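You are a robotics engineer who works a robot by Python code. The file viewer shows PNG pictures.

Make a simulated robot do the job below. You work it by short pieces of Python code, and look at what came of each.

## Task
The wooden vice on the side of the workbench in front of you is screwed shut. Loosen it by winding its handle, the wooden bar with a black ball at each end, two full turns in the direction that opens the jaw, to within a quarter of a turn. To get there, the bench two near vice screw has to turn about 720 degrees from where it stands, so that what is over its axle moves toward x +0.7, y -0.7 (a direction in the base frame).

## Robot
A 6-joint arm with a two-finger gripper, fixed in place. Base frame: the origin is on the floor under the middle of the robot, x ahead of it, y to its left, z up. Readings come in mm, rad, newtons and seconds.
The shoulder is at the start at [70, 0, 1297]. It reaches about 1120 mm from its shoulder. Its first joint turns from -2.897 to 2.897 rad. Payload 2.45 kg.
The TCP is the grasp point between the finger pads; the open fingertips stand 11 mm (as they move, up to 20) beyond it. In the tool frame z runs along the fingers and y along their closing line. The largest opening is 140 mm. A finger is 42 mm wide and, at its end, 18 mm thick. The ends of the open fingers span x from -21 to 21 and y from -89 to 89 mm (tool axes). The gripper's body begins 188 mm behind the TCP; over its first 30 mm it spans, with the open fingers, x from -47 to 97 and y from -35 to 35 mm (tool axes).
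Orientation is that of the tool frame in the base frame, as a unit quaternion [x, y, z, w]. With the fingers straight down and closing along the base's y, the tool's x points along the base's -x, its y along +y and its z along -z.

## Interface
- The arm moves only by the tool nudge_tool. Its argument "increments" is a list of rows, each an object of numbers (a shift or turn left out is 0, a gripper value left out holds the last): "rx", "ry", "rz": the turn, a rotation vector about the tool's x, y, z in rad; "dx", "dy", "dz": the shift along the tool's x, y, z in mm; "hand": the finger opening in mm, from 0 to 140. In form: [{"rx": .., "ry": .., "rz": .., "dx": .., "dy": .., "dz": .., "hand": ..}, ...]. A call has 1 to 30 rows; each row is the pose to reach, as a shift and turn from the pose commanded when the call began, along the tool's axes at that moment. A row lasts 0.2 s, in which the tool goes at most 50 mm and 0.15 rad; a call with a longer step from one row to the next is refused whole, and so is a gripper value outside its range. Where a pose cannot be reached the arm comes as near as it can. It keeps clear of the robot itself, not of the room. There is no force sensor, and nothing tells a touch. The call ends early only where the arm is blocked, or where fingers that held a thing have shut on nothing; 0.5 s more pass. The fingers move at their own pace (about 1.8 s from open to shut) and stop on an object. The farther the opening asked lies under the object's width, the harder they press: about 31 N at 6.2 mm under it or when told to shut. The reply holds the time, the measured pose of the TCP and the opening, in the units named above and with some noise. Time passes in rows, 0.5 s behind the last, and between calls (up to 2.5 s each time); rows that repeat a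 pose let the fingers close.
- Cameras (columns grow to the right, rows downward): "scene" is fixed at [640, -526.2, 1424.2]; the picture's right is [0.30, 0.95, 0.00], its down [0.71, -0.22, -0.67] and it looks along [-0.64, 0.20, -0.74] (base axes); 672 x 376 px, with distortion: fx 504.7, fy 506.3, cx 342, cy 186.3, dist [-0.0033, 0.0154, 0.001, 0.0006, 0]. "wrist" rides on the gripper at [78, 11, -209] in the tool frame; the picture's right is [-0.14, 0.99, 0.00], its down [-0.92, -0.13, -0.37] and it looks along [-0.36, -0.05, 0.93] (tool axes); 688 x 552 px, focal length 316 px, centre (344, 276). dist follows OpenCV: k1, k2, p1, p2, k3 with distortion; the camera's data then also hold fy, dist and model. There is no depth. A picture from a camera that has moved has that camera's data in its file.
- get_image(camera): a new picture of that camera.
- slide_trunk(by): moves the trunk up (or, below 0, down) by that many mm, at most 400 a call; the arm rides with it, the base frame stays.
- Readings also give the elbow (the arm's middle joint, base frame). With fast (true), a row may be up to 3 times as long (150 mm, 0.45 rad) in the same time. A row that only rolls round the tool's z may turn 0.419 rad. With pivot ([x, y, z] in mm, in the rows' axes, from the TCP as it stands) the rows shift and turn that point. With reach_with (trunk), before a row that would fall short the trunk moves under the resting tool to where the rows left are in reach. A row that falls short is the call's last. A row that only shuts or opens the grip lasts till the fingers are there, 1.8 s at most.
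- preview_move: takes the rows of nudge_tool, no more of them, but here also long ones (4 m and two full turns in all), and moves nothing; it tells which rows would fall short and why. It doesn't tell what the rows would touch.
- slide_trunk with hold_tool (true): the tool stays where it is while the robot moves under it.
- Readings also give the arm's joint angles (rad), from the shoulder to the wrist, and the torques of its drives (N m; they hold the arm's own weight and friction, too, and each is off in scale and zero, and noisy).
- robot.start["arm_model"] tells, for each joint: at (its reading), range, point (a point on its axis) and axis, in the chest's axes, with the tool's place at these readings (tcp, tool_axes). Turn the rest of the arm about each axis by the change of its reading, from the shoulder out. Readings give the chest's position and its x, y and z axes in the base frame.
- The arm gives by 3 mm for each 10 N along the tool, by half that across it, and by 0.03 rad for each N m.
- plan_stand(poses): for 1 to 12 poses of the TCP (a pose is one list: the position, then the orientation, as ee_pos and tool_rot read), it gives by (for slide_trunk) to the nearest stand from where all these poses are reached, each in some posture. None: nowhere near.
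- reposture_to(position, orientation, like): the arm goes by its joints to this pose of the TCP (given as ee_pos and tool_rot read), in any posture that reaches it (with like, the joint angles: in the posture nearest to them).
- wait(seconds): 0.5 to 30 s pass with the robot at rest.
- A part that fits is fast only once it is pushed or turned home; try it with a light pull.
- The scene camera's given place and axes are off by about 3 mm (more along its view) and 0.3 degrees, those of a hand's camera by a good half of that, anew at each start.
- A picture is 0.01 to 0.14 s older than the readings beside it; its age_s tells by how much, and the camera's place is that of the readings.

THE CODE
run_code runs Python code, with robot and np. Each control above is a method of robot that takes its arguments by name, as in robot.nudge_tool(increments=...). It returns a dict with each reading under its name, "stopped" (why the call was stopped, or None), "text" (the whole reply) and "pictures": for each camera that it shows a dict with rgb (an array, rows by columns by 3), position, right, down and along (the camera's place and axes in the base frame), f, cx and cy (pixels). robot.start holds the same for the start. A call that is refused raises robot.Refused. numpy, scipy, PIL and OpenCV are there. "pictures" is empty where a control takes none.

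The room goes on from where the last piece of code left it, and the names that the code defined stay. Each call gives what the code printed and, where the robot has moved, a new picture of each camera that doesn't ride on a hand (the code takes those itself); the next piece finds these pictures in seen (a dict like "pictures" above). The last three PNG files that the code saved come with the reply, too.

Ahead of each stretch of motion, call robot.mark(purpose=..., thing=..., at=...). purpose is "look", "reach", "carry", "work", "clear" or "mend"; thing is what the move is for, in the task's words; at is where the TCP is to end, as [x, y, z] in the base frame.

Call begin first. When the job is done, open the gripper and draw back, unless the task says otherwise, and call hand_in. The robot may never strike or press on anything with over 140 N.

Request:
begin()

```text
The code runs in /workdir/runs/start0.
t: 0.0
ee_pos: [-14.9, -471.8, 951.2]
tool_rot: [0.0, 1.0, -0.001, 0.0]
width: 140.1
joint angles: [1.751, 0.649, 0.0, 2.065, 0.0, 0.429, -1.751]
joint torques: [0.27, -31.92, 1.03, -5.2, 0.04, -0.08, 0.01]
elbow: [21.4, -278.3, 1602.6]
trunk travel left (down, up): [-107.0, 123.0]
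chest position: [39.9, 1.0, 1296.9]
chest axes: [[1.0, 0.0, 0.0], [0.0, 1.0, 0.0], [0.0, 0.0, 1.0]]
at 0 s; pictures: scene
```

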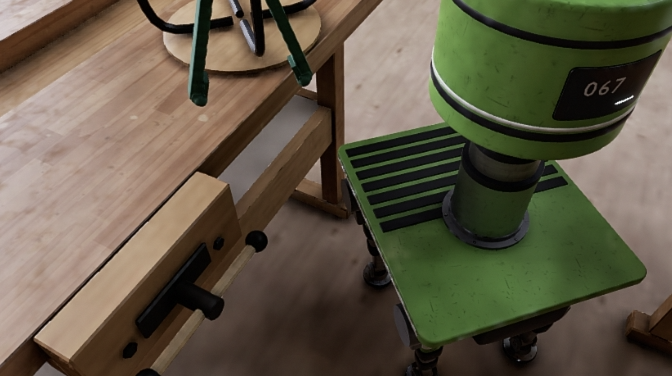

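```python
import numpy as np, json
from PIL import Image
s=robot.start
for k,v in s.items():
    if k not in('pictures',): print(k, v)
for k,p in s['pictures'].items():
    print(k,{a:b for a,b in p.items() if a!='rgb'})
r=robot.get_image(camera='wrist')
print(r['text'])
w=r['pictures']['wrist']
print({a:b for a,b in w.items() if a!='rgb'})
Image.fromarray(w['rgb']).save('w0.png')
sc=s['pictures']['scene']
Image.fromarray(sc['rgb']).crop((0,150,336,376)).resize((1344,904),Image.LANCZOS).save('s0.png')
```

```text
stopped None
text t: 0.0
ee_pos: [-14.9, -471.8, 951.2]
tool_rot: [0.0, 1.0, -0.001, 0.0]
width: 140.1
joint angles: [1.751, 0.649, 0.0, 2.065, 0.0, 0.429, -1.751]
joint torques: [0.27, -31.92, 1.03, -5.2, 0.04, -0.08, 0.01]
elbow: [21.4, -278.3, 1602.6]
trunk travel left (down, up): [-107.0, 123.0]
chest position: [39.9, 1.0, 1296.9]
chest axes: [[1.0, 0.0, 0.0], [0.0, 1.0, 0.0], [0.0, 0.0, 1.0]]
t 0.0
ee_pos [-14.9, -471.8, 951.2]
tool_rot [0.0, 1.0, -0.001, 0.0]
width 140.1
joint angles [1.751, 0.649, 0.0, 2.065, 0.0, 0.429, -1.751]
joint torques [0.27, -31.92, 1.03, -5.2, 0.04, -0.08, 0.01]
elbow [21.4, -278.3, 1602.6]
trunk travel left (down, up) [-107.0, 123.0]
chest position [39.9, 1.0, 1296.9]
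chest axes [[1.0, 0.0, 0.0], [0.0, 1.0, 0.0], [0.0, 0.0, 1.0]]
arm_model {'at': [1.75022, 0.64839, 0.0, 2.06438, -0.00017, 0.42865, -1.75004], 'range': [[-2.86234, 2.86234], [-1.46608, 2.05949], [0.0, 0.0], [0.03491, 2.56563], [-2.86234, 2.86234], [-2.00713, 2.00713], [-3.00197, 3.00197]], 'point': [[30.0, 0.0, -175.0], [30.0, 0.0, 0.0], [16.5, -74.2, 99.5], [-20.5, -278.6, 307.4], [-36.1, -364.7, 212.3], [-55.5, -471.5, -25.2], [-55.5, -471.5, -95.2]], 'axis': [[0.0, 0.0, -1.0], [0.9839, -0.1785, 0.0], [0.0, 0.0, 0.0], [0.9839, -0.1785, 0.0], [-0.0742, -0.409, -0.9095], [0.984, -0.1783, -0.0001], [-0.0001, 0.0, -1.0]], 'slides': [False, False, False, False, False, False, False], 'tcp': [-55.5, -471.5, -345.2], 'tool_axes': [[-1.0, 0.0, 0.0001], [0.0, 1.0, 0.0], [-0.0001, 0.0, -1.0]]}
scene {'position': array([ 640. , -526.2, 1424.2]), 'right': array([0.3029, 0.953 , 0.    ]), 'down': array([ 0.706 , -0.2244, -0.6717]), 'along': array([-0.6402,  0.2035, -0.7408]), 'f': 504.7, 'cx': 342.0, 'cy': 186.3, 'fy': 506.3, 'dist': array([-0.0033,  0.0154,  0.001 ,  0.0006,  0.    ]), 'model': 'radial', 'age_s': 0.038}
wrist {'position': array([ -93.5, -460.3, 1159.1]), 'right': array([ 0.1374,  0.9905, -0.0013]), 'down': array([ 0.9203, -0.1272,  0.37  ]), 'along': array([ 0.3663, -0.0521, -0.929 ]), 'f': 316.1, 'cx': 344.0, 'cy': 276.0, 'age_s': 0.045}
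taken
{'position': array([ -93.5, -460.3, 1159.1]), 'right': array([ 0.1374,  0.9905, -0.0013]), 'down': array([ 0.9203, -0.1272,  0.37  ]), 'along': array([ 0.3663, -0.0521, -0.929 ]), 'f': 316.1, 'cx': 344.0, 'cy': 276.0, 'age_s': 0.045}
at 0 s; pictures: w0.png, s0.png
```

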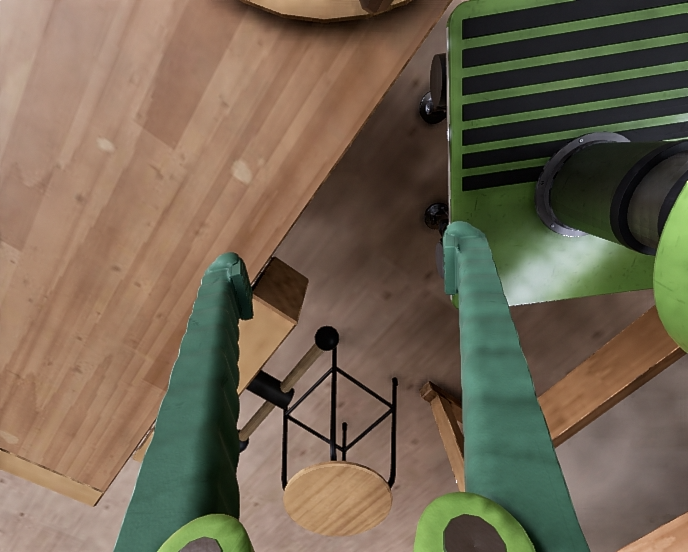

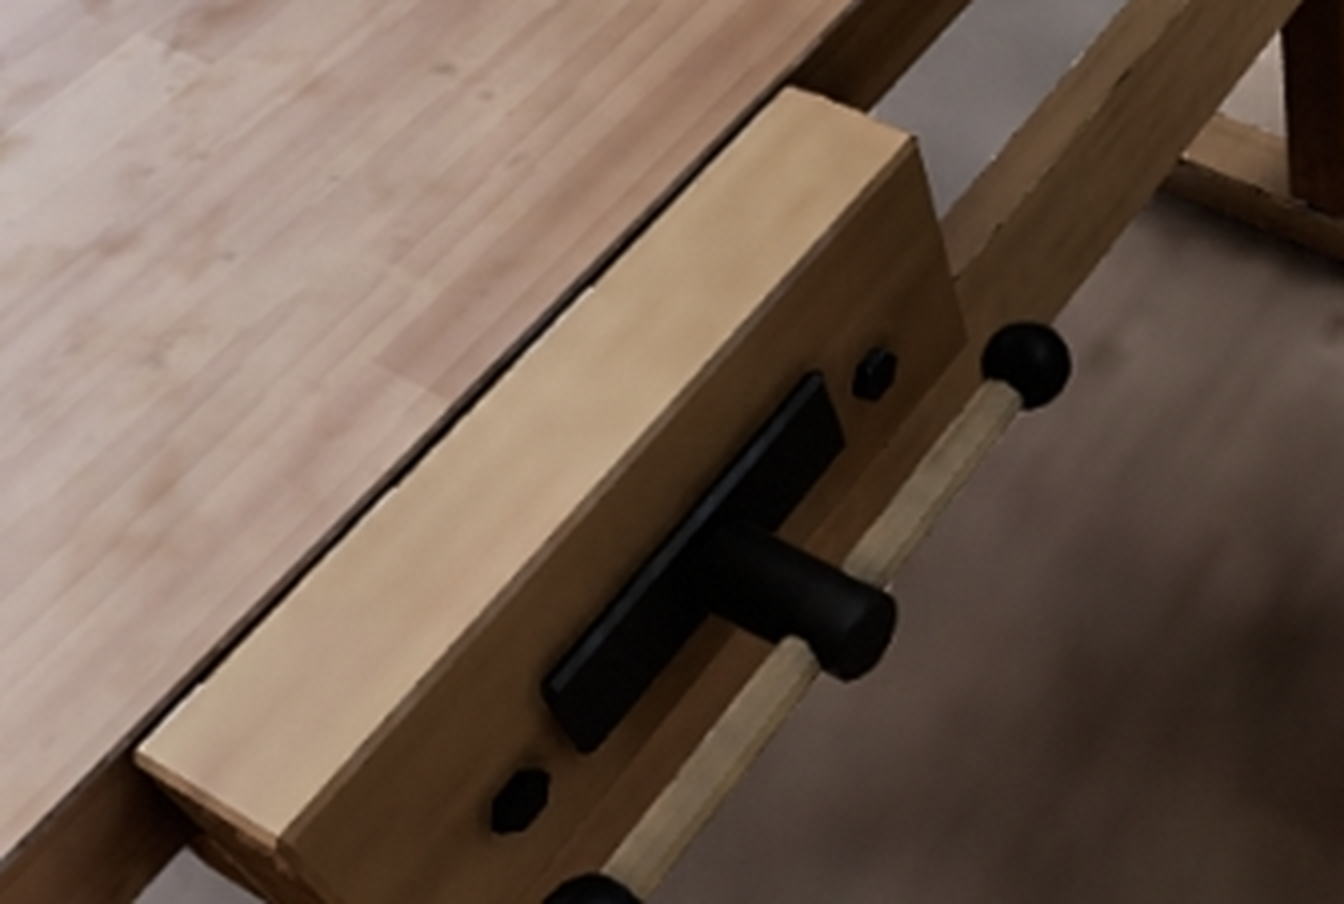

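```python
def crop(p,box,k,name,gamma=0.7):
    a=(255*(p['rgb']/255.)**gamma).astype(np.uint8)
    im=Image.fromarray(a).crop(box); im=im.resize((im.width*k,im.height*k),Image.BICUBIC); im.save(name)
crop(w,(200,240,360,480),5,'w0.png')
crop(sc,(110,200,290,376),6,'s0.png')
crop(sc,(0,0,672,376),2,'s1.png')
```

```text
at 0 s; pictures: w0.png, s0.png, s1.png
```

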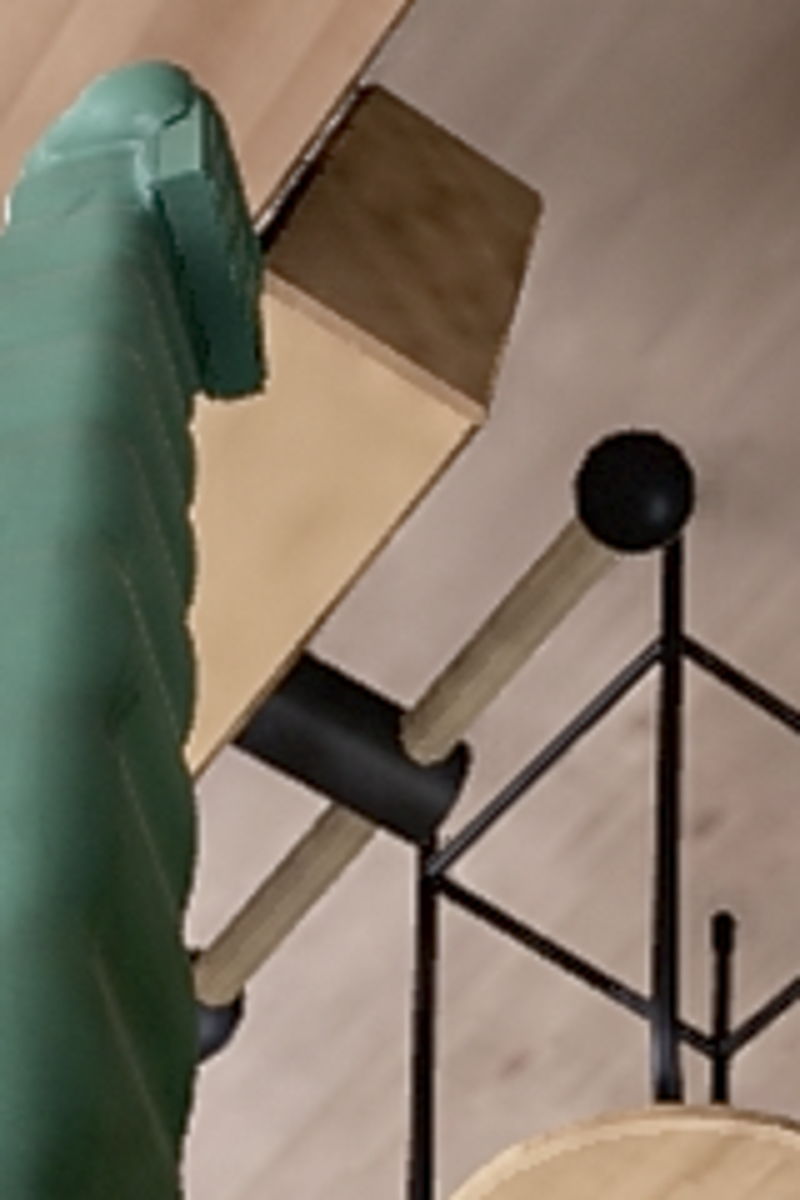

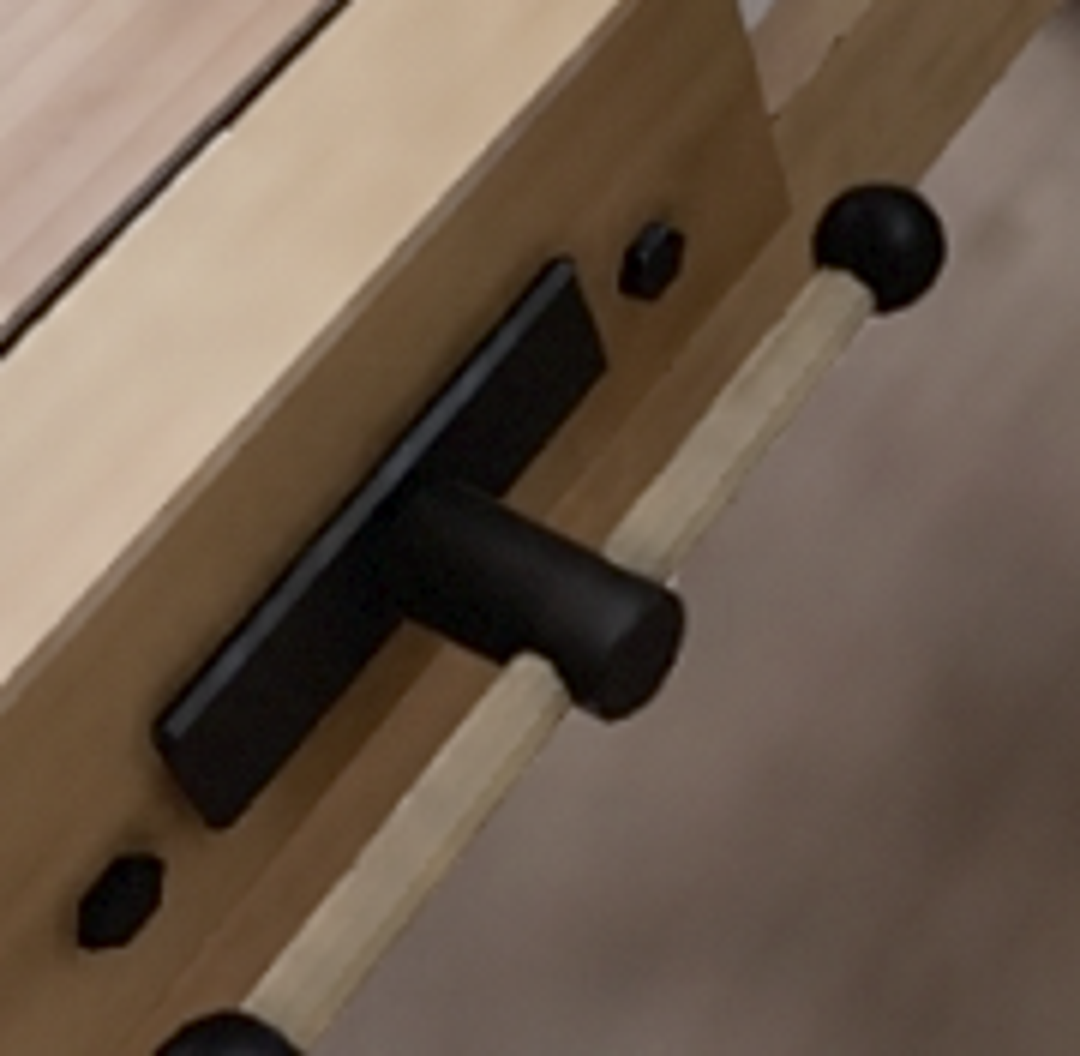

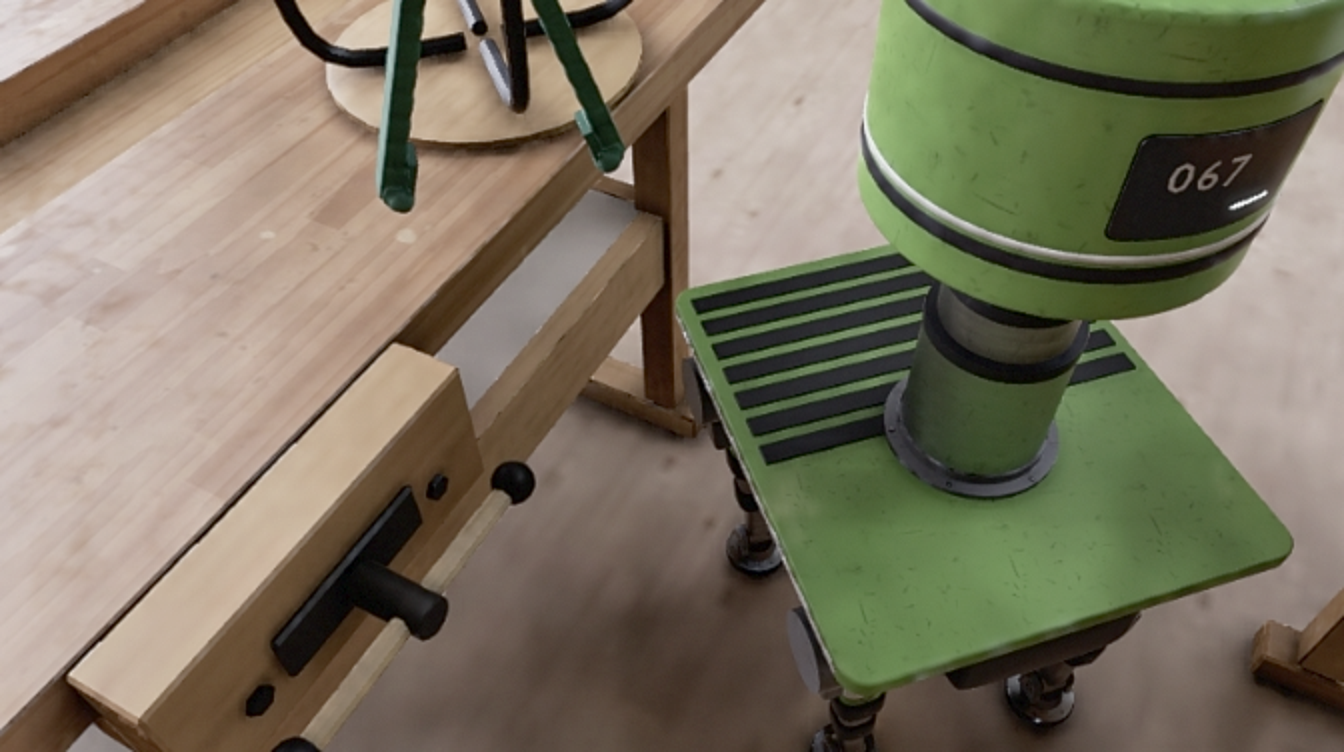

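```python
import cv2
from scipy.spatial.transform import Rotation as Rot
np.set_printoptions(precision=3,suppress=True,linewidth=150)
def ray(p,u,v):
    fx=p['f'];fy=p.get('fy',fx)
    if 'dist' in p:
        K=np.array([[fx,0,p['cx']],[0,fy,p['cy']],[0,0,1]])
        x,y=cv2.undistortPoints(np.array([[[u,v]]],float),K,np.array(p['dist']))[0,0]
    else: x,y=(u-p['cx'])/fx,(v-p['cy'])/fy
    d=x*p['right']+y*p['down']+p['along']
    return np.array(p['position']),d/np.linalg.norm(d)
def proj(p,X):
    d=np.array(X,float)-p['position']
    x,y,z=d@p['right'],d@p['down'],d@p['along']
    x=x/z;y=y/z
    if 'dist' in p:
        k1,k2,p1,p2,k3=p['dist'];r2=x*x+y*y;g=1+k1*r2+k2*r2*r2
        x,y=x*g+2*p1*x*y+p2*(r2+2*x*x),y*g+p1*(r2+2*y*y)+2*p2*x*y
    return np.array([p['cx']+p['f']*x,p['cy']+p.get('fy',p['f'])*y]).T
def tri(*obs):
    A=np.zeros((3,3));b=np.zeros(3);rs=[ray(*o) for o in obs]
    for o,d in rs:
        M=np.eye(3)-np.outer(d,d);A+=M;b+=M@o
    X=np.linalg.solve(A,b)
    return X,[round(float(np.linalg.norm(np.cross(X-o,d))),1) for o,d in rs]
W=lambda x,y:(w,200+x/5-.5,240+y/5-.5)
S=lambda x,y:(sc,110+x/6-.5,200+y/6-.5)
S1=lambda x,y:(sc,x/2-.5,y/2-.5)
pts=dict(ballA=(W(635,491),S(880,247)),ballB=(W(195,1010),S(228,1088)),hubend=(W(445,792),S(643,657)),
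 jawtopout=(W(485,415),S1(457,368)),jawtopin=(W(268,272),S1(395,343)),jawbotout=(W(542,200),S(790,210)),
 spot=((w,241,171),S1(407,236)),spot2=((w,105,145),S1(267,235)))
P={}
for k,o in pts.items():
    P[k],e=tri(*o);print(k,P[k],e)
for k,r_,p in (('ballA',60/5,w),('ballA',65/6,sc)):
    d=P[k]-p['position'];print(r_*(d@p['along'])/p['f'])
print(P['ballA']-P['ballB'],np.linalg.norm(P['ballA']-P['ballB']),(P['ballA']+P['ballB'])/2)
def onz(o,z):
    a,d=ray(*o);return a+d*(z-a[2])/d[2]
z=P['jawtopout'][2]
for o in (S1(457,368),S1(395,343),S1(68,678),S1(140,722)): print(onz(o,z))
```

```text
ballA [ 147.833 -515.828  775.472] [3.5, 3.5]
ballB [ 323.712 -691.026  776.565] [2.8, 2.8]
hubend [ 247.638 -591.985  774.382] [2.8, 2.8]
jawtopout [  79.394 -536.82   845.098] [2.3, 2.3]
jawtopin [  37.668 -578.348  845.051] [1.0, 1.0]
jawbotout [  80.34  -536.948  714.373] [3.5, 3.5]
spot [ -88.161 -554.873  848.938] [3.4, 3.4]
spot2 [-126.58  -671.074  849.897] [2.7, 2.7]
16.995280045992374
17.12413218707892
[-175.879  175.198   -1.093] 248.25168508124406 [ 235.773 -603.427  776.018]
[  80.11  -534.548  845.098]
[  38.182 -577.402  845.098]
[ 262.835 -800.101  845.098]
[ 305.363 -757.313  845.098]
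at 0 s; pictures: none, as the robot has not moved
```

```python
from scipy.optimize import least_squares
tv=np.array([225.2,-222.8,0]);tv/=np.linalg.norm(tv);Z=np.array([0,0,1.]);nv=np.cross(Z,tv)
C=np.array([236.,-603.4,775.5])
def loc(X): d=np.array(X)-C;return np.array([d@tv,d@nv,d@Z])
def glob(a,b,c): return C+a*tv+b*nv+c*Z
for k in P: print(k,loc(P[k]))
def onn(o,nn):
    a,d=ray(*o);return loc(a+d*((nn-(a-C)@nv)/(d@nv)))
for nn in(-61,-53): print([onn(o,nn) for o in (S(573,262),S(607,365),S(222,830),S(175,738),S(655,265),S(122,903))])
am=s['arm_model'];chest=np.array([40,0,1297.])
def fk(q):
    p=np.array(am['tcp']);R=np.array(am['tool_axes']).T;el=np.array(am['point'][3])
    for i in range(6,-1,-1):
        ax=np.array(am['axis'][i])
        if not ax.any(): continue
        Q=Rot.from_rotvec(ax/np.linalg.norm(ax)*(q[i]-am['at'][i])).as_matrix();o=np.array(am['point'][i])
        p=o+Q@(p-o);R=Q@R
        if i<3: el=o+Q@(el-o)
    return p+chest,R,el+chest
def ik(p,R,q0):
    def f(q):
        a,b,_=fk(q);return np.r_[a-p,300*Rot.from_matrix(b@R.T).as_rotvec(),q[2]]
    r=least_squares(f,q0);return r.x,r.cost
tilt=np.radians(20)
zt=-nv*np.cos(tilt)-Z*np.sin(tilt);xt=Z*np.cos(tilt)-nv*np.sin(tilt);RW=np.c_[xt,np.cross(zt,xt),zt]
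cmd=[np.array([-15.3,-471.6,951.6]),np.diag([-1.,1,-1])]
def rows(poses):
    out=[]
    for p,R,h in poses:
        d=cmd[1].T@(p-cmd[0]);rv=Rot.from_matrix(cmd[1].T@R).as_rotvec()
        r=dict(dx=d[0],dy=d[1],dz=d[2],rx=rv[0],ry=rv[1],rz=rv[2])
        if h is not None: r['hand']=h
        out.append({k:float(v) for k,v in r.items()})
    return out
def go(poses):
    r=robot.nudge_tool(increments=rows(poses))
    cmd[0],cmd[1]=poses[-1][0].copy(),poses[-1][1].copy()
    print(r['text']);print('stopped',r['stopped'],'loc',loc(r['ee_pos']),'err',loc(r['ee_pos'])-loc(cmd[0]),'rot err',(Rot.from_quat(r['tool_rot'])*Rot.from_matrix(cmd[1]).inv()).as_rotvec())
    return r
print('start',loc(cmd[0]))
p0=cmd[0];p3=glob(68,10,75);p1=p0+120*tv+50*nv;p2=glob(60,20,170)
rv=Rot.from_matrix(RW@cmd[1].T).as_rotvec();print(np.linalg.norm(rv))
app=[];N=18;q=np.array(am['at'])
for i in range(1,N+1):
    u=i/N;u=u*u*(3-2*u)
    p=(1-u)**3*p0+3*u*(1-u)**2*p1+3*u*u*(1-u)*p2+u**3*p3
    R=Rot.from_rotvec(rv*u).as_matrix()@cmd[1]
    app.append((p,R,0));q,c=ik(p,R,q);print(loc(p),q,round(c,3),fk(q)[2])
circ=[]
for a in np.radians(np.arange(60,421,30)):
    p=glob(75*np.sin(a),-8,75*np.cos(a));q,c=ik(p,RW,q);print(round(np.degrees(a)),q,round(c,3));circ.append((p,RW,0))
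print(robot.preview_move(increments=rows(app+circ[:12]))['text'])
crop(sc,(170,0,330,120),7,'s0.png')
```

```text
ballA [-124.267    0.245   -0.028]
ballB [123.981  -0.603   1.065]
hubend [ 0.245 16.3   -1.118]
jawtopout [-158.155  -62.812   69.598]
jawtopin [-158.611 -121.68    69.551]
jawbotout [-157.392  -62.238  -61.127]
spot [-264.57  -193.488   73.438]
spot2 [-210.157 -303.114   74.397]
[array([-81.576, -61.   ,   8.005]), array([-81.257, -61.   , -38.799]), array([ 69.395, -61.   , -36.369]), array([ 67.269, -61.   ,   6.496]), array([-107.066,  -61.   ,  -24.869]), array([ 97.041, -61.   , -22.089])]
[array([-75.286, -53.   ,  20.818]), array([-74.974, -53.   , -25.049]), array([ 72.665, -53.   , -22.668]), array([ 70.581, -53.   ,  19.34 ]), array([-100.267,  -53.   ,  -11.398]), array([ 99.758, -53.   ,  -8.674])]
start [-271.341  -83.047  176.1  ]
1.427367833036154
[-268.11   -81.709  176.098] [ 1.736  0.647 -0.     2.068 -0.023  0.42  -1.722] 0.0 [  23.395 -278.987 1604.664]
[-258.685  -77.895  176.075] [ 1.698  0.645 -0.     2.077 -0.095  0.4   -1.634] 0.0 [  34.355 -279.68  1605.499]
[-243.291  -71.912  175.966] [ 1.636  0.643 -0.     2.085 -0.224  0.378 -1.48 ] 0.0 [  51.808 -281.028 1605.796]
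[-222.137  -64.104  175.642] [ 1.553  0.649  0.     2.087 -0.41   0.368 -1.26 ] 0.0 [  75.117 -283.221 1604.283]
[-195.669  -54.873  174.893] [ 1.454  0.665 -0.     2.076 -0.622  0.387 -1.007] 0.0 [ 103.548 -286.322 1599.584]
[-164.725  -44.695  173.427] [ 1.347  0.696  0.     2.045 -0.809  0.439 -0.781] 0.0 [ 136.118 -290.143 1590.443]
[-130.589  -34.112  170.89 ] [ 1.239  0.744  0.     1.993 -0.941  0.519 -0.618] 0.0 [ 171.452 -294.227 1575.928]
[-94.935 -23.699 166.913] [ 1.138  0.808  0.     1.92  -1.025  0.616 -0.516] 0.0 [ 207.76  -297.99  1555.626]
[-59.671 -14.023 161.175] [ 1.049  0.884  0.     1.831 -1.083  0.719 -0.46 ] 0.0 [ 243.021 -300.924 1529.748]
[-26.72   -5.588 153.474] [ 0.975  0.97   0.     1.732 -1.129  0.822 -0.434] 0.0 [ 275.301 -302.73  1499.162]
[  2.219   1.228 143.802] [ 0.916  1.06   0.     1.631 -1.173  0.919 -0.426] 0.0 [ 303.075 -303.338 1465.302]
[ 25.91    6.216 132.405] [ 0.87   1.151 -0.     1.534 -1.22   1.005 -0.428] 0.0 [ 325.427 -302.87  1430.001]
[ 43.749   9.373 119.823] [ 0.837  1.237 -0.     1.448 -1.268  1.079 -0.433] 0.0 [ 342.122 -301.587 1395.274]
[ 55.848  10.907 106.886] [ 0.813  1.316 -0.     1.375 -1.315  1.139 -0.438] 0.0 [ 353.546 -299.824 1363.108]
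[62.995 11.211 94.681] [ 0.798  1.383 -0.     1.318 -1.359  1.187 -0.441] 0.0 [ 360.562 -297.936 1335.348]
[66.471 10.809 84.463] [ 0.789  1.435 -0.     1.277 -1.394  1.222 -0.442] 0.0 [ 364.304 -296.26  1313.671]
[67.738 10.252 77.52 ] [ 0.784  1.469  0.     1.252 -1.418  1.244 -0.442] 0.0 [ 365.937 -295.089 1299.631]
[68. 10. 75.] [ 0.783  1.48  -0.     1.243 -1.426  1.252 -0.442] 0.0 [ 366.368 -294.658 1294.658]
60 [ 0.812  1.569 -0.     1.157 -1.454  1.24  -0.44 ] 0.0
90 [ 0.812  1.686 -0.     0.988 -1.436  1.246 -0.496] 0.0
120 [ 0.812  1.778  0.     0.896 -1.436  1.246 -0.495] 0.0
150 [ 0.814  1.813 -0.     0.93  -1.461  1.237 -0.423] 0.0
180 [ 0.816  1.79   0.     1.07  -1.504  1.226 -0.3  ] 0.0
210 [ 0.819  1.727  0.     1.255 -1.551  1.22  -0.17 ] 0.0
240 [ 0.821  1.641  0.     1.434 -1.587  1.22  -0.071] 0.0
270 [ 0.822  1.545 -0.     1.568 -1.602  1.221 -0.03 ] 0.0
300 [ 0.821  1.458  0.     1.631 -1.593  1.22  -0.055] 0.0
330 [ 0.819  1.406 -0.     1.609 -1.563  1.22  -0.135] 0.0
360 [ 0.816  1.408 -0.     1.506 -1.524  1.223 -0.242] 0.0
390 [ 0.814  1.467  0.     1.344 -1.485  1.23  -0.351] 0.0
420 [ 0.812  1.569 -0.     1.157 -1.454  1.24  -0.44 ] 0.0
every row is in reach
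at 0 s; pictures: scene, s0.png
```

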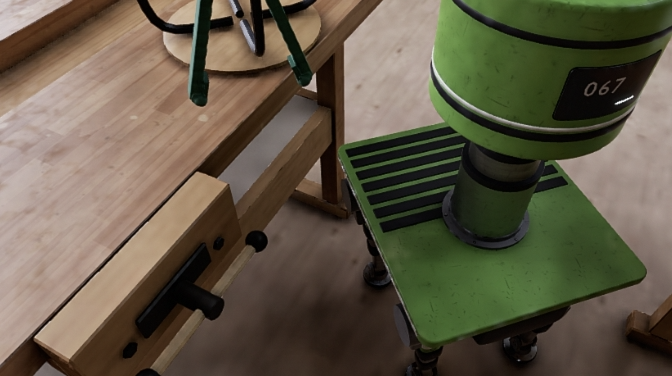

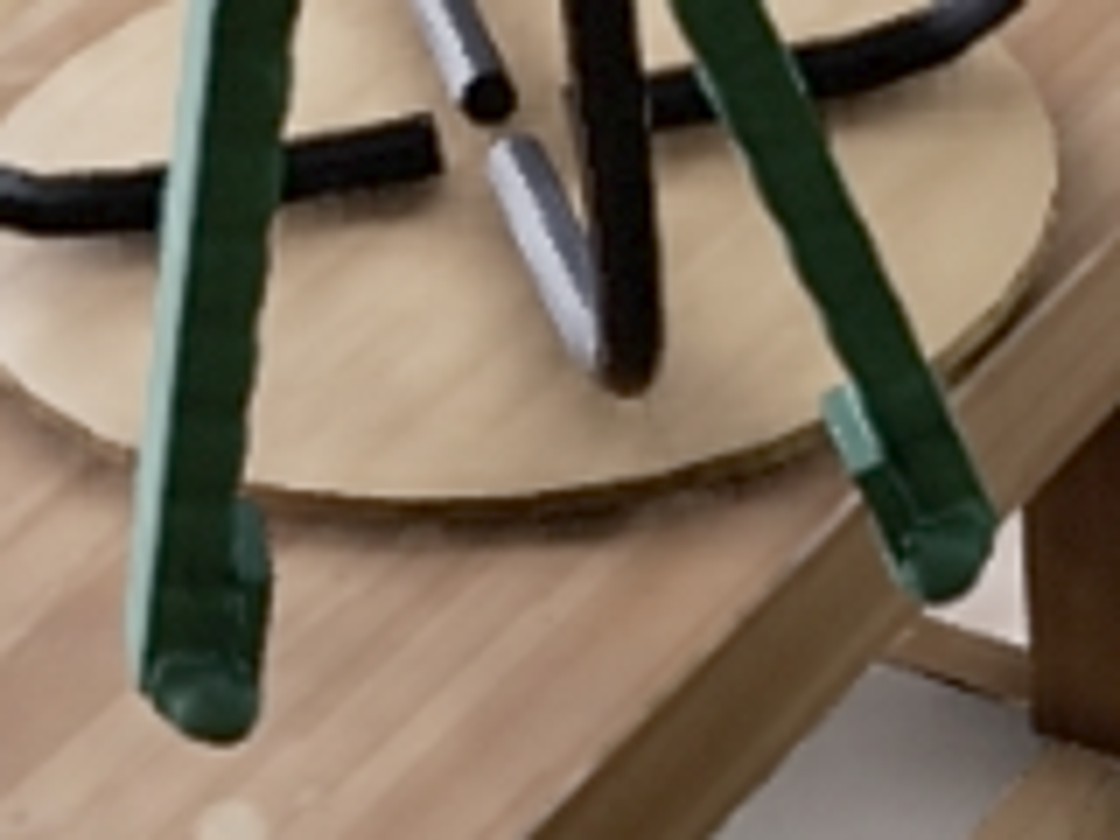

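```python
p0=cmd[0];p3=glob(45,2,66);p1=p0+120*tv+55*nv;p2=glob(0,20,145)
app=[]
for i in range(1,N+1):
    u=i/N;u=u*u*(3-2*u)
    p=(1-u)**3*p0+3*u*(1-u)**2*p1+3*u*u*(1-u)*p2+u**3*p3
    app.append((p,Rot.from_rotvec(rv*u).as_matrix()@cmd[1],0))
assert all(loc(p)[2]>140 or loc(p)[1]>-10 for p,_,_ in app)
robot.mark(purpose='reach',thing='vice handle',at=[float(x) for x in p3])
r1=go(app)
w1=robot.get_image(camera='wrist')['pictures']['wrist'];s1=robot.get_image(camera='scene')['pictures']['scene']
crop(w1,(0,0,688,552),2,'w1.png');crop(s1,(60,176,360,376),4,'s1.png')
```

```text
t: 4.1
ee_pos: [268.0, -633.1, 842.9]
tool_rot: [-0.314, 0.755, -0.219, -0.532]
width: 0.2
joint angles: [0.796, 1.471, 0.0, 1.318, -1.457, 1.243, -0.375]
joint torques: [1.15, -43.47, 0.09, -3.91, -0.59, 0.79, -0.11]
elbow: [362.0, -303.0, 1298.6]
joints allow a turn about the tool's z of: [3.316, -2.618]
trunk travel left (down, up): [-107.0, 123.0]
chest position: [40.1, 0.9, 1296.9]
chest axes: [[1.0, 0.0, -0.0001], [0.0, 1.0, 0.0], [0.0001, 0.0, 1.0]]
stopped None loc [43.637  1.393 67.4  ] err [-1.363 -0.607  1.4  ] rot err [-0.001  0.006 -0.005]
at 4 s; pictures: scene, w1.png, s1.png
```

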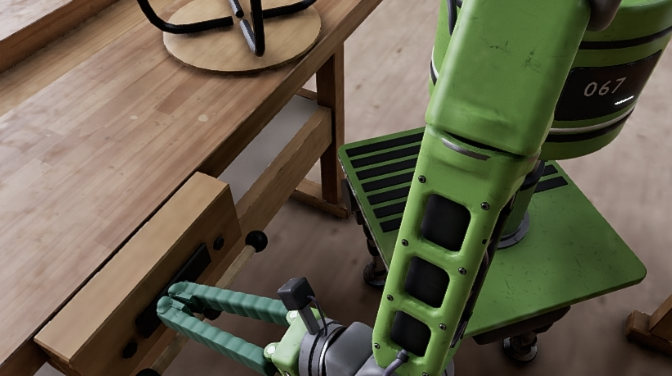

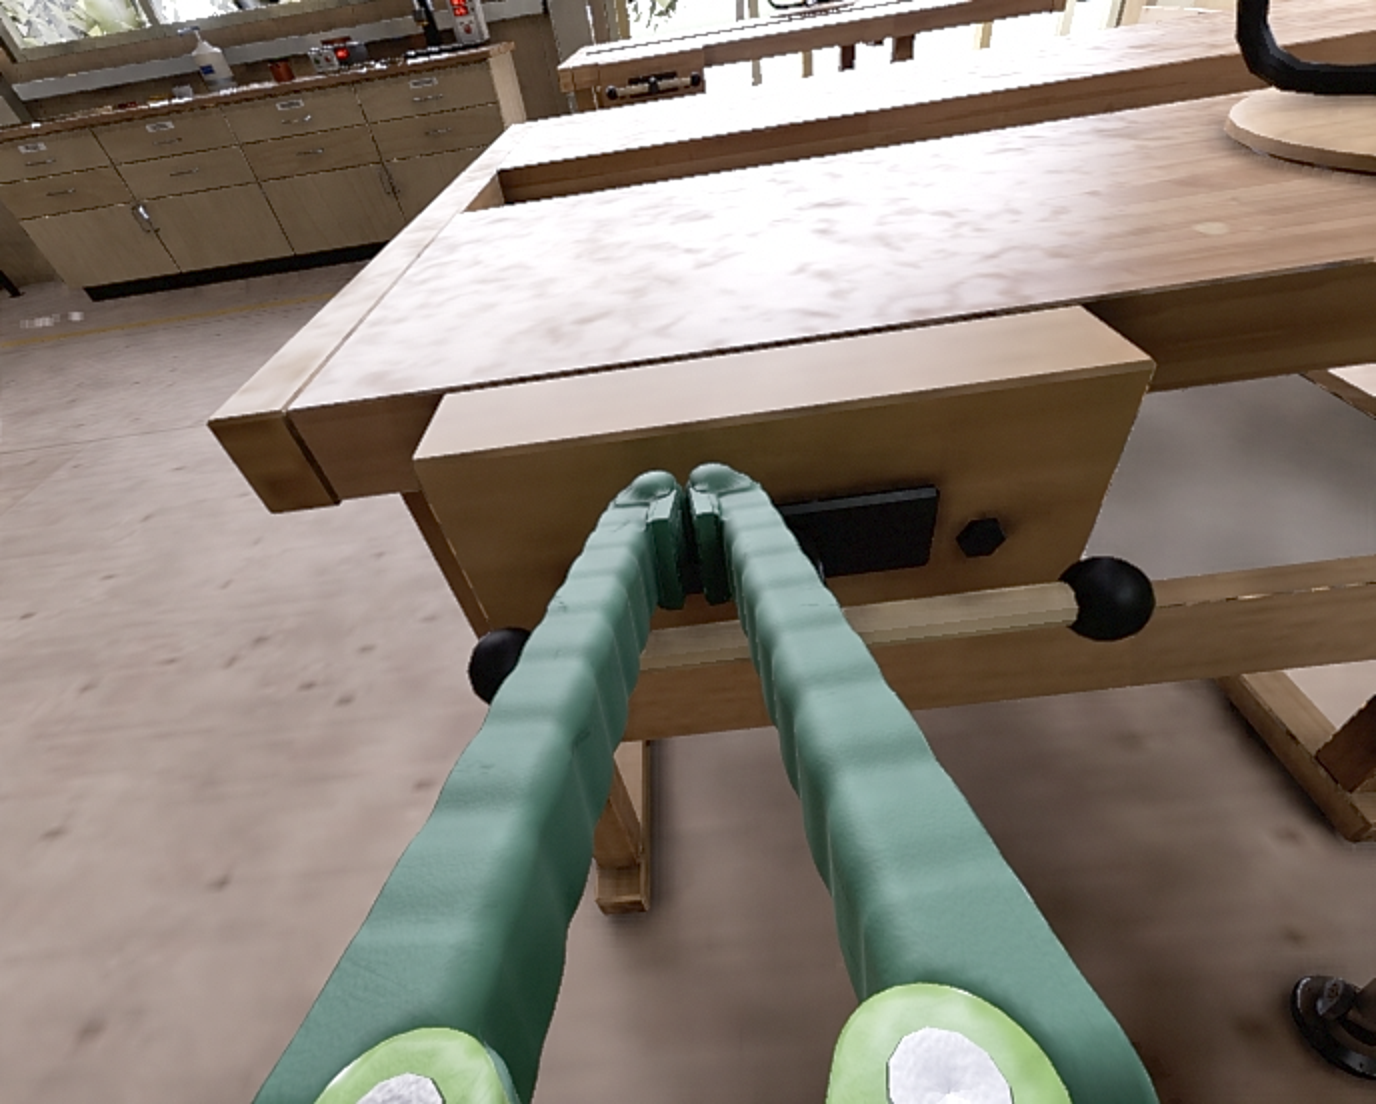

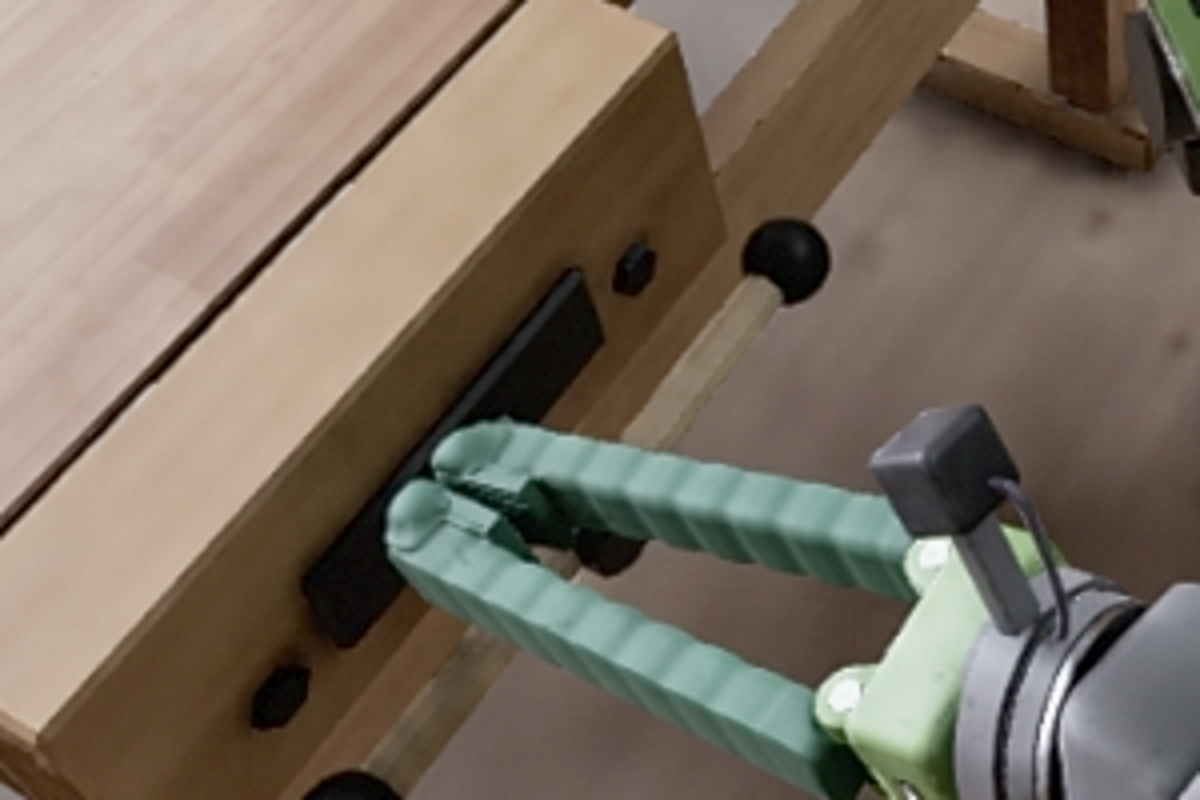

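```python
W1=lambda x,y:(w1,x/2-.5,y/2-.5)
SS=lambda x,y:(s1,60+x/4-.5,176+y/4-.5)
for k,o in dict(ballA=W1(1107,598),ballB=W1(510,667),jawtopout=W1(1153,361),jawtopin=W1(1081,306),spot=W1(1210,228)).items():
    X,e=tri(*pts[k],o);print(k,loc(X),e, loc(tri(pts[k][0],o)[0]),loc(tri(pts[k][1],o)[0]))
Rm=Rot.from_quat(r1['tool_rot']).as_matrix()
for a,b in ((W1(655,471),SS(395,495)),(W1(712,464),SS(440,442)),(W1(660,520),SS(495,525)),(W1(706,514),SS(522,488))):
    X,e=tri(a,b);print(Rm.T@(X-r1['ee_pos']),loc(X),e)
from PIL import ImageDraw
def overlay(p,box,k,name,lines):
    crop(p,box,k,name);im=Image.open(name);d=ImageDraw.Draw(im)
    for L in lines:
        uv=(proj(p,np.array(L))+.5-np.array(box[:2]))*k
        d.line([tuple(x) for x in uv],fill=(255,0,0))
    im.save(name)
ee=np.array(r1['ee_pos'])
L=[[ee+Rm@np.array([x,y,z]) for x,y in((21,20),(21,-20),(-21,-20),(-21,20),(21,20))] for z in (0,)]+[[ee+Rm@np.array([21,0,z]) for z in (-20,20)]]+[[ee+Rm@np.array([21,y,-20]) for y in (-30,30)]]
overlay(w1,(270,210,420,330),7,'w1.png',L);overlay(s1,(140,265,230,340),10,'s1.png',L)
```

```text
ballA [-123.981   -0.916    1.698] [2.3, 4.9, 2.8] [-123.409   -3.382    2.631] [-112.135   12.882   20.931]
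ballB [125.388  -0.921   3.553] [2.4, 4.6, 4.2] [127.879  -3.463   2.547] [124.299   7.786  15.623]
jawtopout [-156.922  -64.034   71.453] [1.1, 4.4, 4.1] [-156.482  -66.378   72.237] [-149.446  -55.256   79.466]
jawtopin [-157.181 -122.571   72.124] [1.9, 3.3, 4.6] [-157.13  -124.378   73.019] [-149.083 -112.576   80.516]
spot [-263.042 -194.24    75.077] [1.8, 5.3, 3.8] [-262.138 -196.894   75.731] [-255.72  -184.818   80.622]
[24.415 -8.946  3.625] [ 52.6   -10.31   89.125] [1.0, 1.0]
[24.937 11.293  2.287] [32.369 -9.128 90.137] [0.4, 0.4]
[ 19.95   -6.014 -36.986] [49.894 29.436 98.649] [0.9, 0.9]
[ 20.017   7.507 -36.452] [36.371 28.977 98.578] [0.6, 0.6]
at 4 s; pictures: w1.png, s1.png
```

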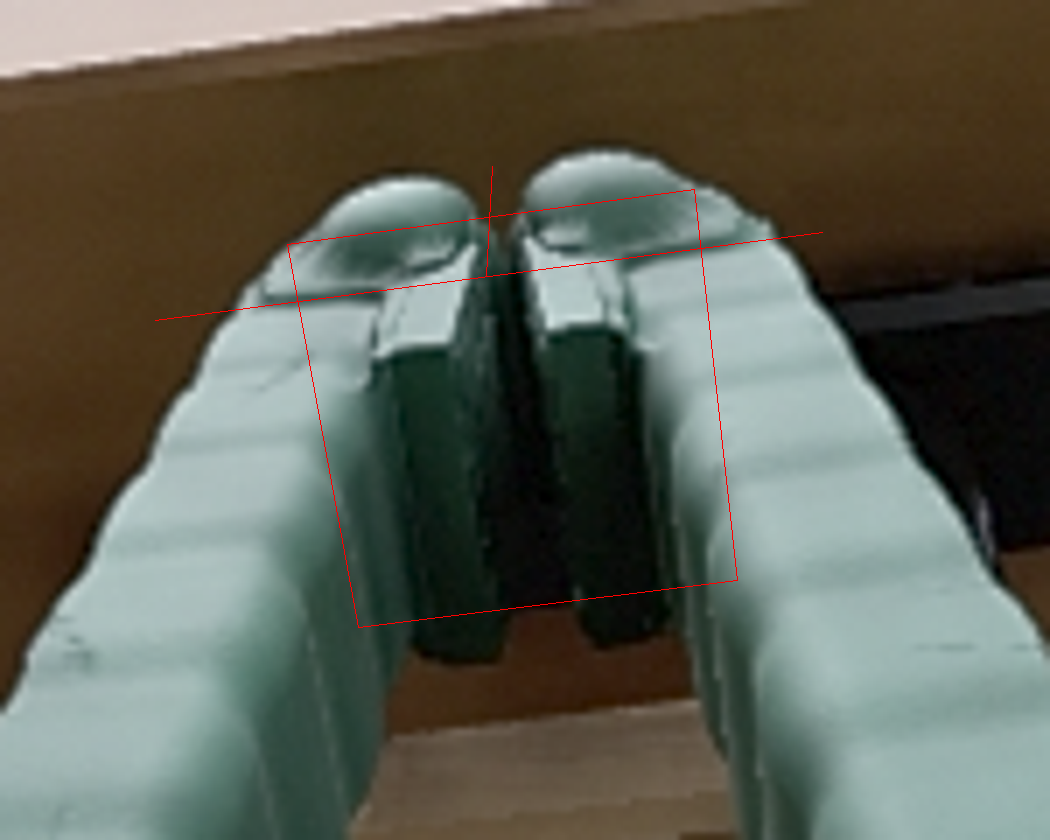

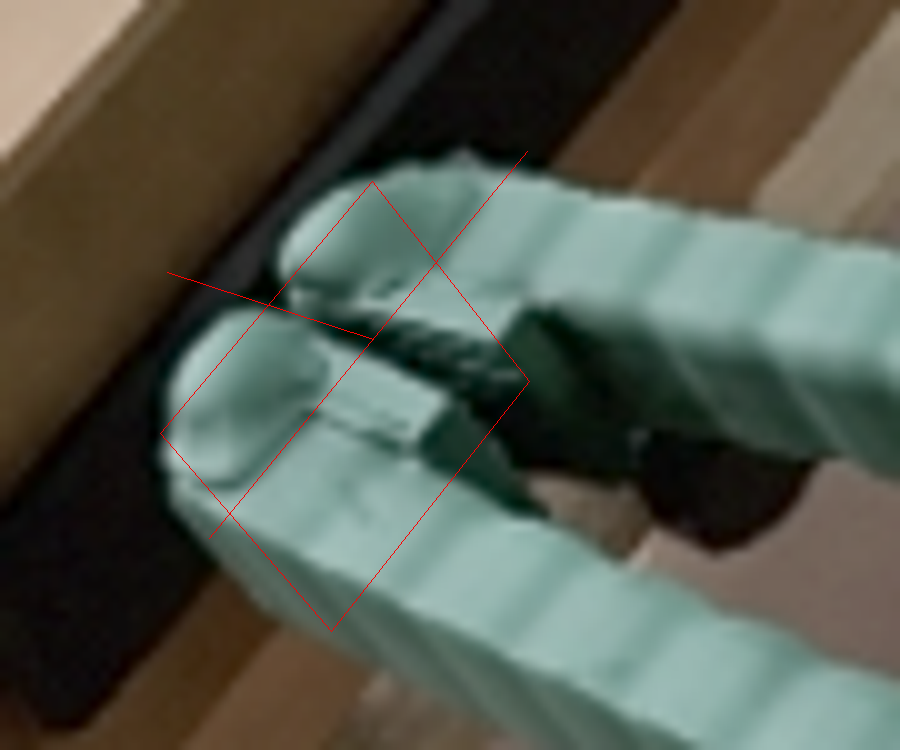

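```python
RAD=75
def cp(a,n,r=RAD): a=np.radians(a);return (glob(1+r*np.sin(a),n,-4.5+r*np.cos(a)),RW,0)
seq=[cp(35,-2,82),cp(41,-9,80),cp(48,-16,77),cp(55,-19,75),cp(61,-20),cp(65,-20),cp(68,-20),cp(71,-20),cp(74,-20),cp(77,-20)]
robot.mark(purpose='work',thing='vice handle',at=[float(x) for x in seq[-1][0]])
r2=go(seq)
def model(ang,dn):
    a=np.radians(ang);c=glob(1,-2+dn,2);d=np.cos(a)*tv-np.sin(a)*Z
    return c,d
def look(ang,dn=0):
    global w2,s2
    w2=robot.get_image(camera='wrist')['pictures']['wrist'];s2=robot.get_image(camera='scene')['pictures']['scene']
    c,d=model(ang,dn);L=[[c-124.5*d,c+124.5*d]]
    overlay(w2,(0,0,688,552),2,'w1.png',L);overlay(s2,(20,150,320,376),4,'s1.png',L)
look(12)
```

```text
t: 6.6
ee_pos: [274.1, -669.8, 787.9]
tool_rot: [-0.316, 0.755, -0.219, -0.53]
width: 0.2
joint angles: [0.833, 1.653, 0.0, 1.025, -1.452, 1.241, -0.497]
joint torques: [0.45, -40.71, 0.43, -5.48, -0.14, 0.31, 0.01]
elbow: [346.4, -302.7, 1220.5]
joints allow a turn about the tool's z of: [3.491, -2.443]
trunk travel left (down, up): [-107.0, 123.0]
chest position: [39.8, 1.2, 1296.9]
chest axes: [[1.0, 0.0, 0.0001], [0.0, 1.0, -0.0002], [-0.0001, 0.0002, 1.0]]
stopped None loc [ 73.784 -20.407  12.4  ] err [-0.293 -0.407  0.029] rot err [ 0.003  0.003 -0.001]
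at 7 s; pictures: scene, w1.png, s1.png
```

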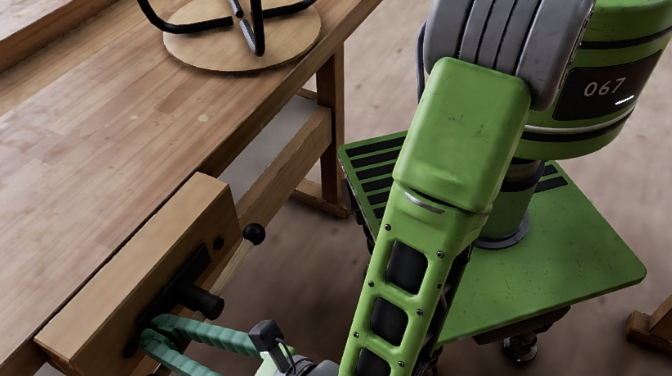

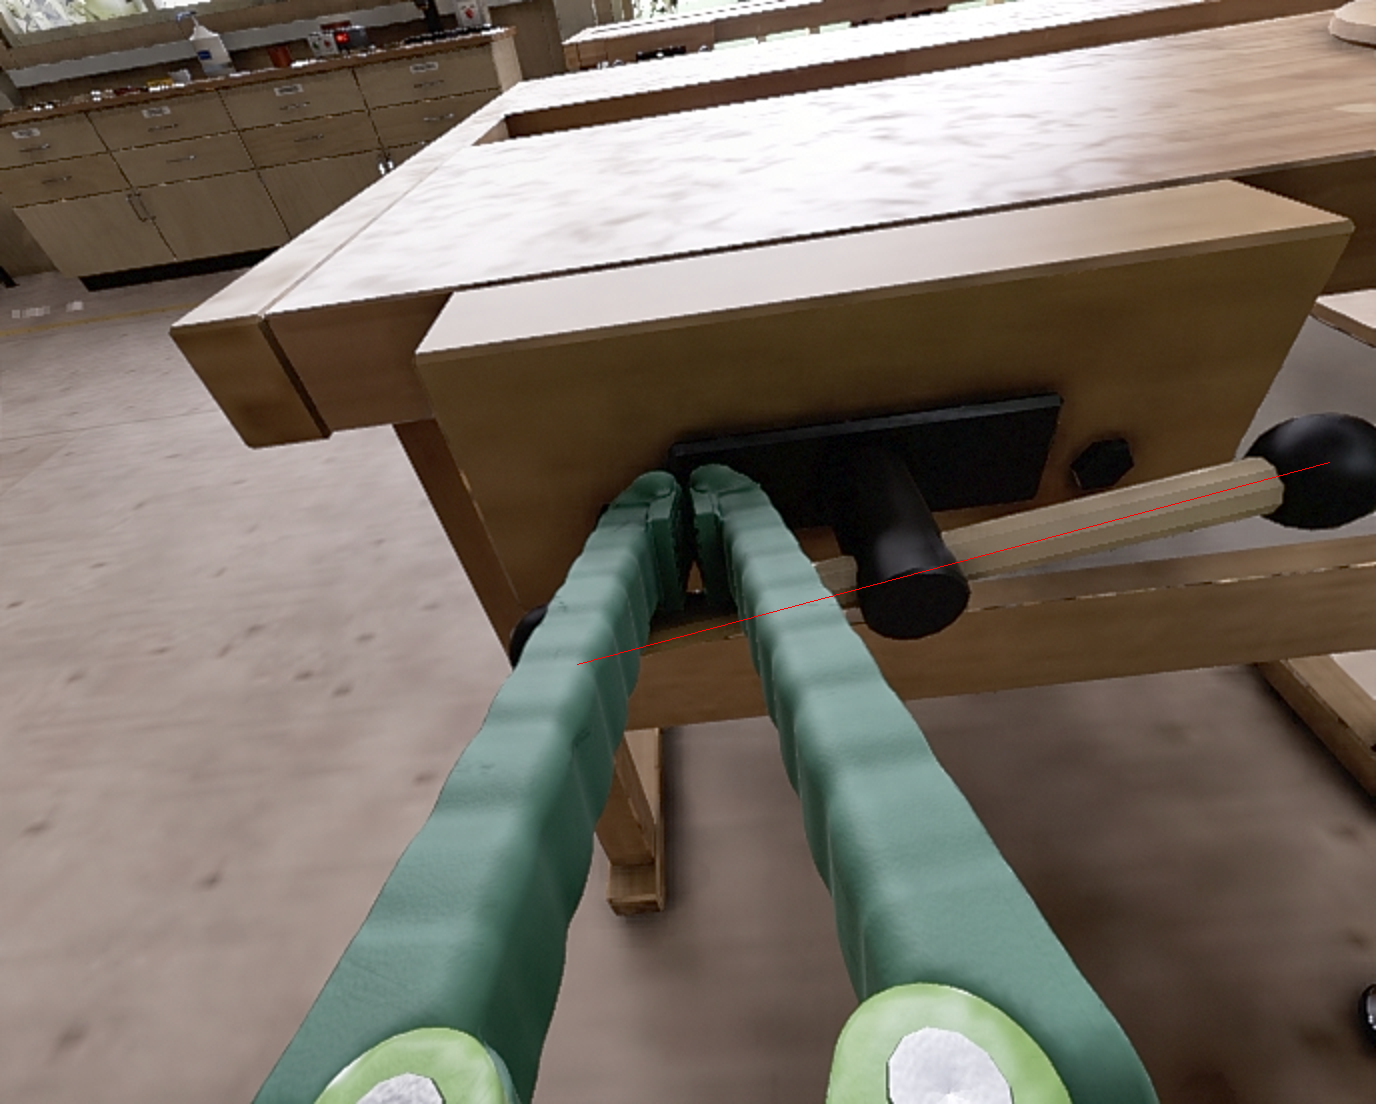

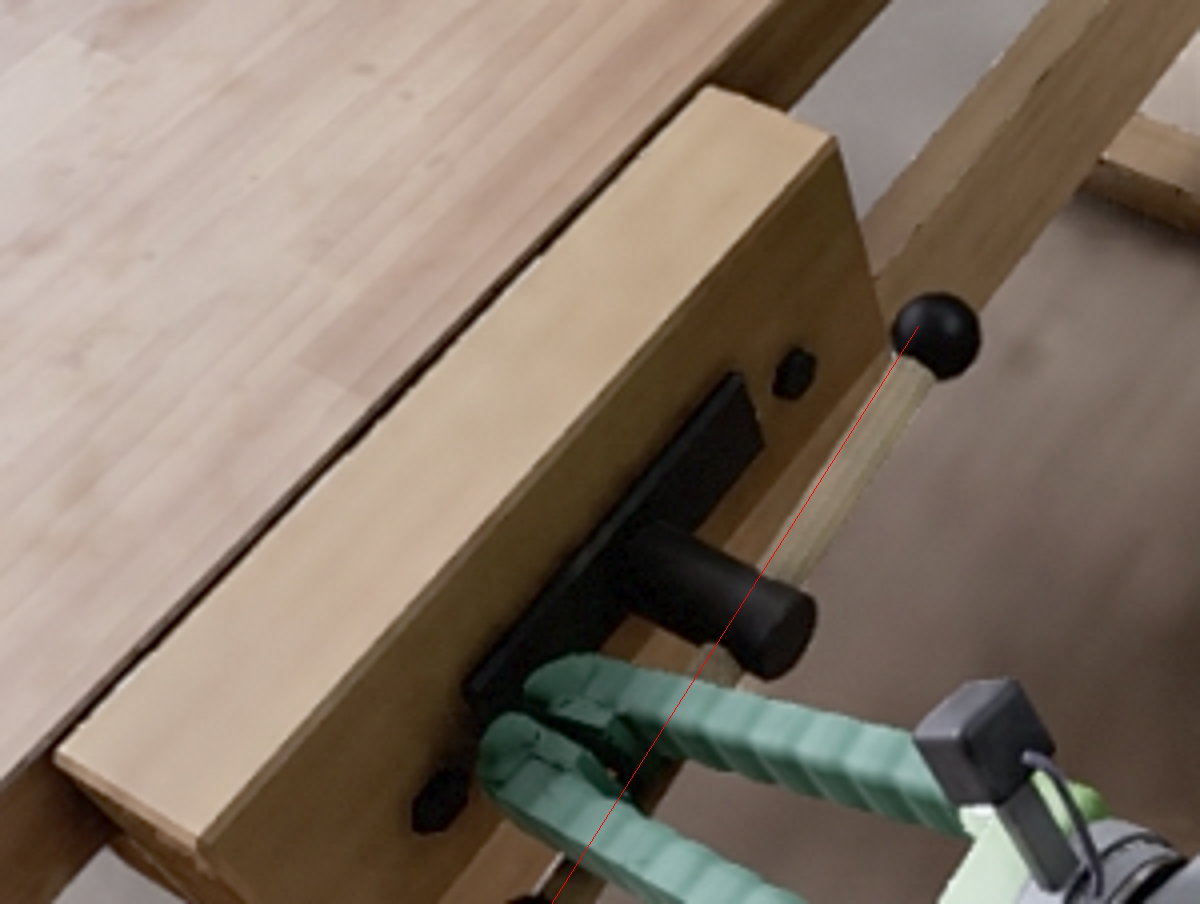

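```python
def prof(a0,a1,n):
    wgt=np.ones(n);wgt[0]=wgt[-1]=.35;wgt[1]=wgt[-2]=.75
    return a0+(a1-a0)*np.cumsum(wgt)/wgt.sum()
seq=[cp(a,-20+5*(a-77)/360) for a in prof(77,246,13)]
robot.mark(purpose='work',thing='vice handle',at=[float(x) for x in seq[-1][0]])
r3=go(seq)
look(180,2.5)
```

```text
t: 9.7
ee_pos: [175.3, -567.4, 741.2]
tool_rot: [-0.316, 0.756, -0.221, -0.529]
width: 0.2
joint angles: [0.841, 1.63, 0.0, 1.457, -1.613, 1.218, -0.058]
joint torques: [1.07, -38.78, 0.59, -1.57, -0.03, 1.06, 0.0]
elbow: [343.6, -309.5, 1231.6]
joints allow a turn about the tool's z of: [2.967, -2.967]
trunk travel left (down, up): [-107.0, 123.0]
chest position: [39.9, 0.9, 1296.9]
chest axes: [[1.0, 0.0, 0.0], [0.0, 1.0, 0.0001], [0.0, -0.0001, 1.0]]
stopped None loc [-68.47  -17.099 -34.3  ] err [-0.954  0.554  0.705] rot err [ 0.001 -0.     0.001]
at 10 s; pictures: scene, w1.png, s1.png
```

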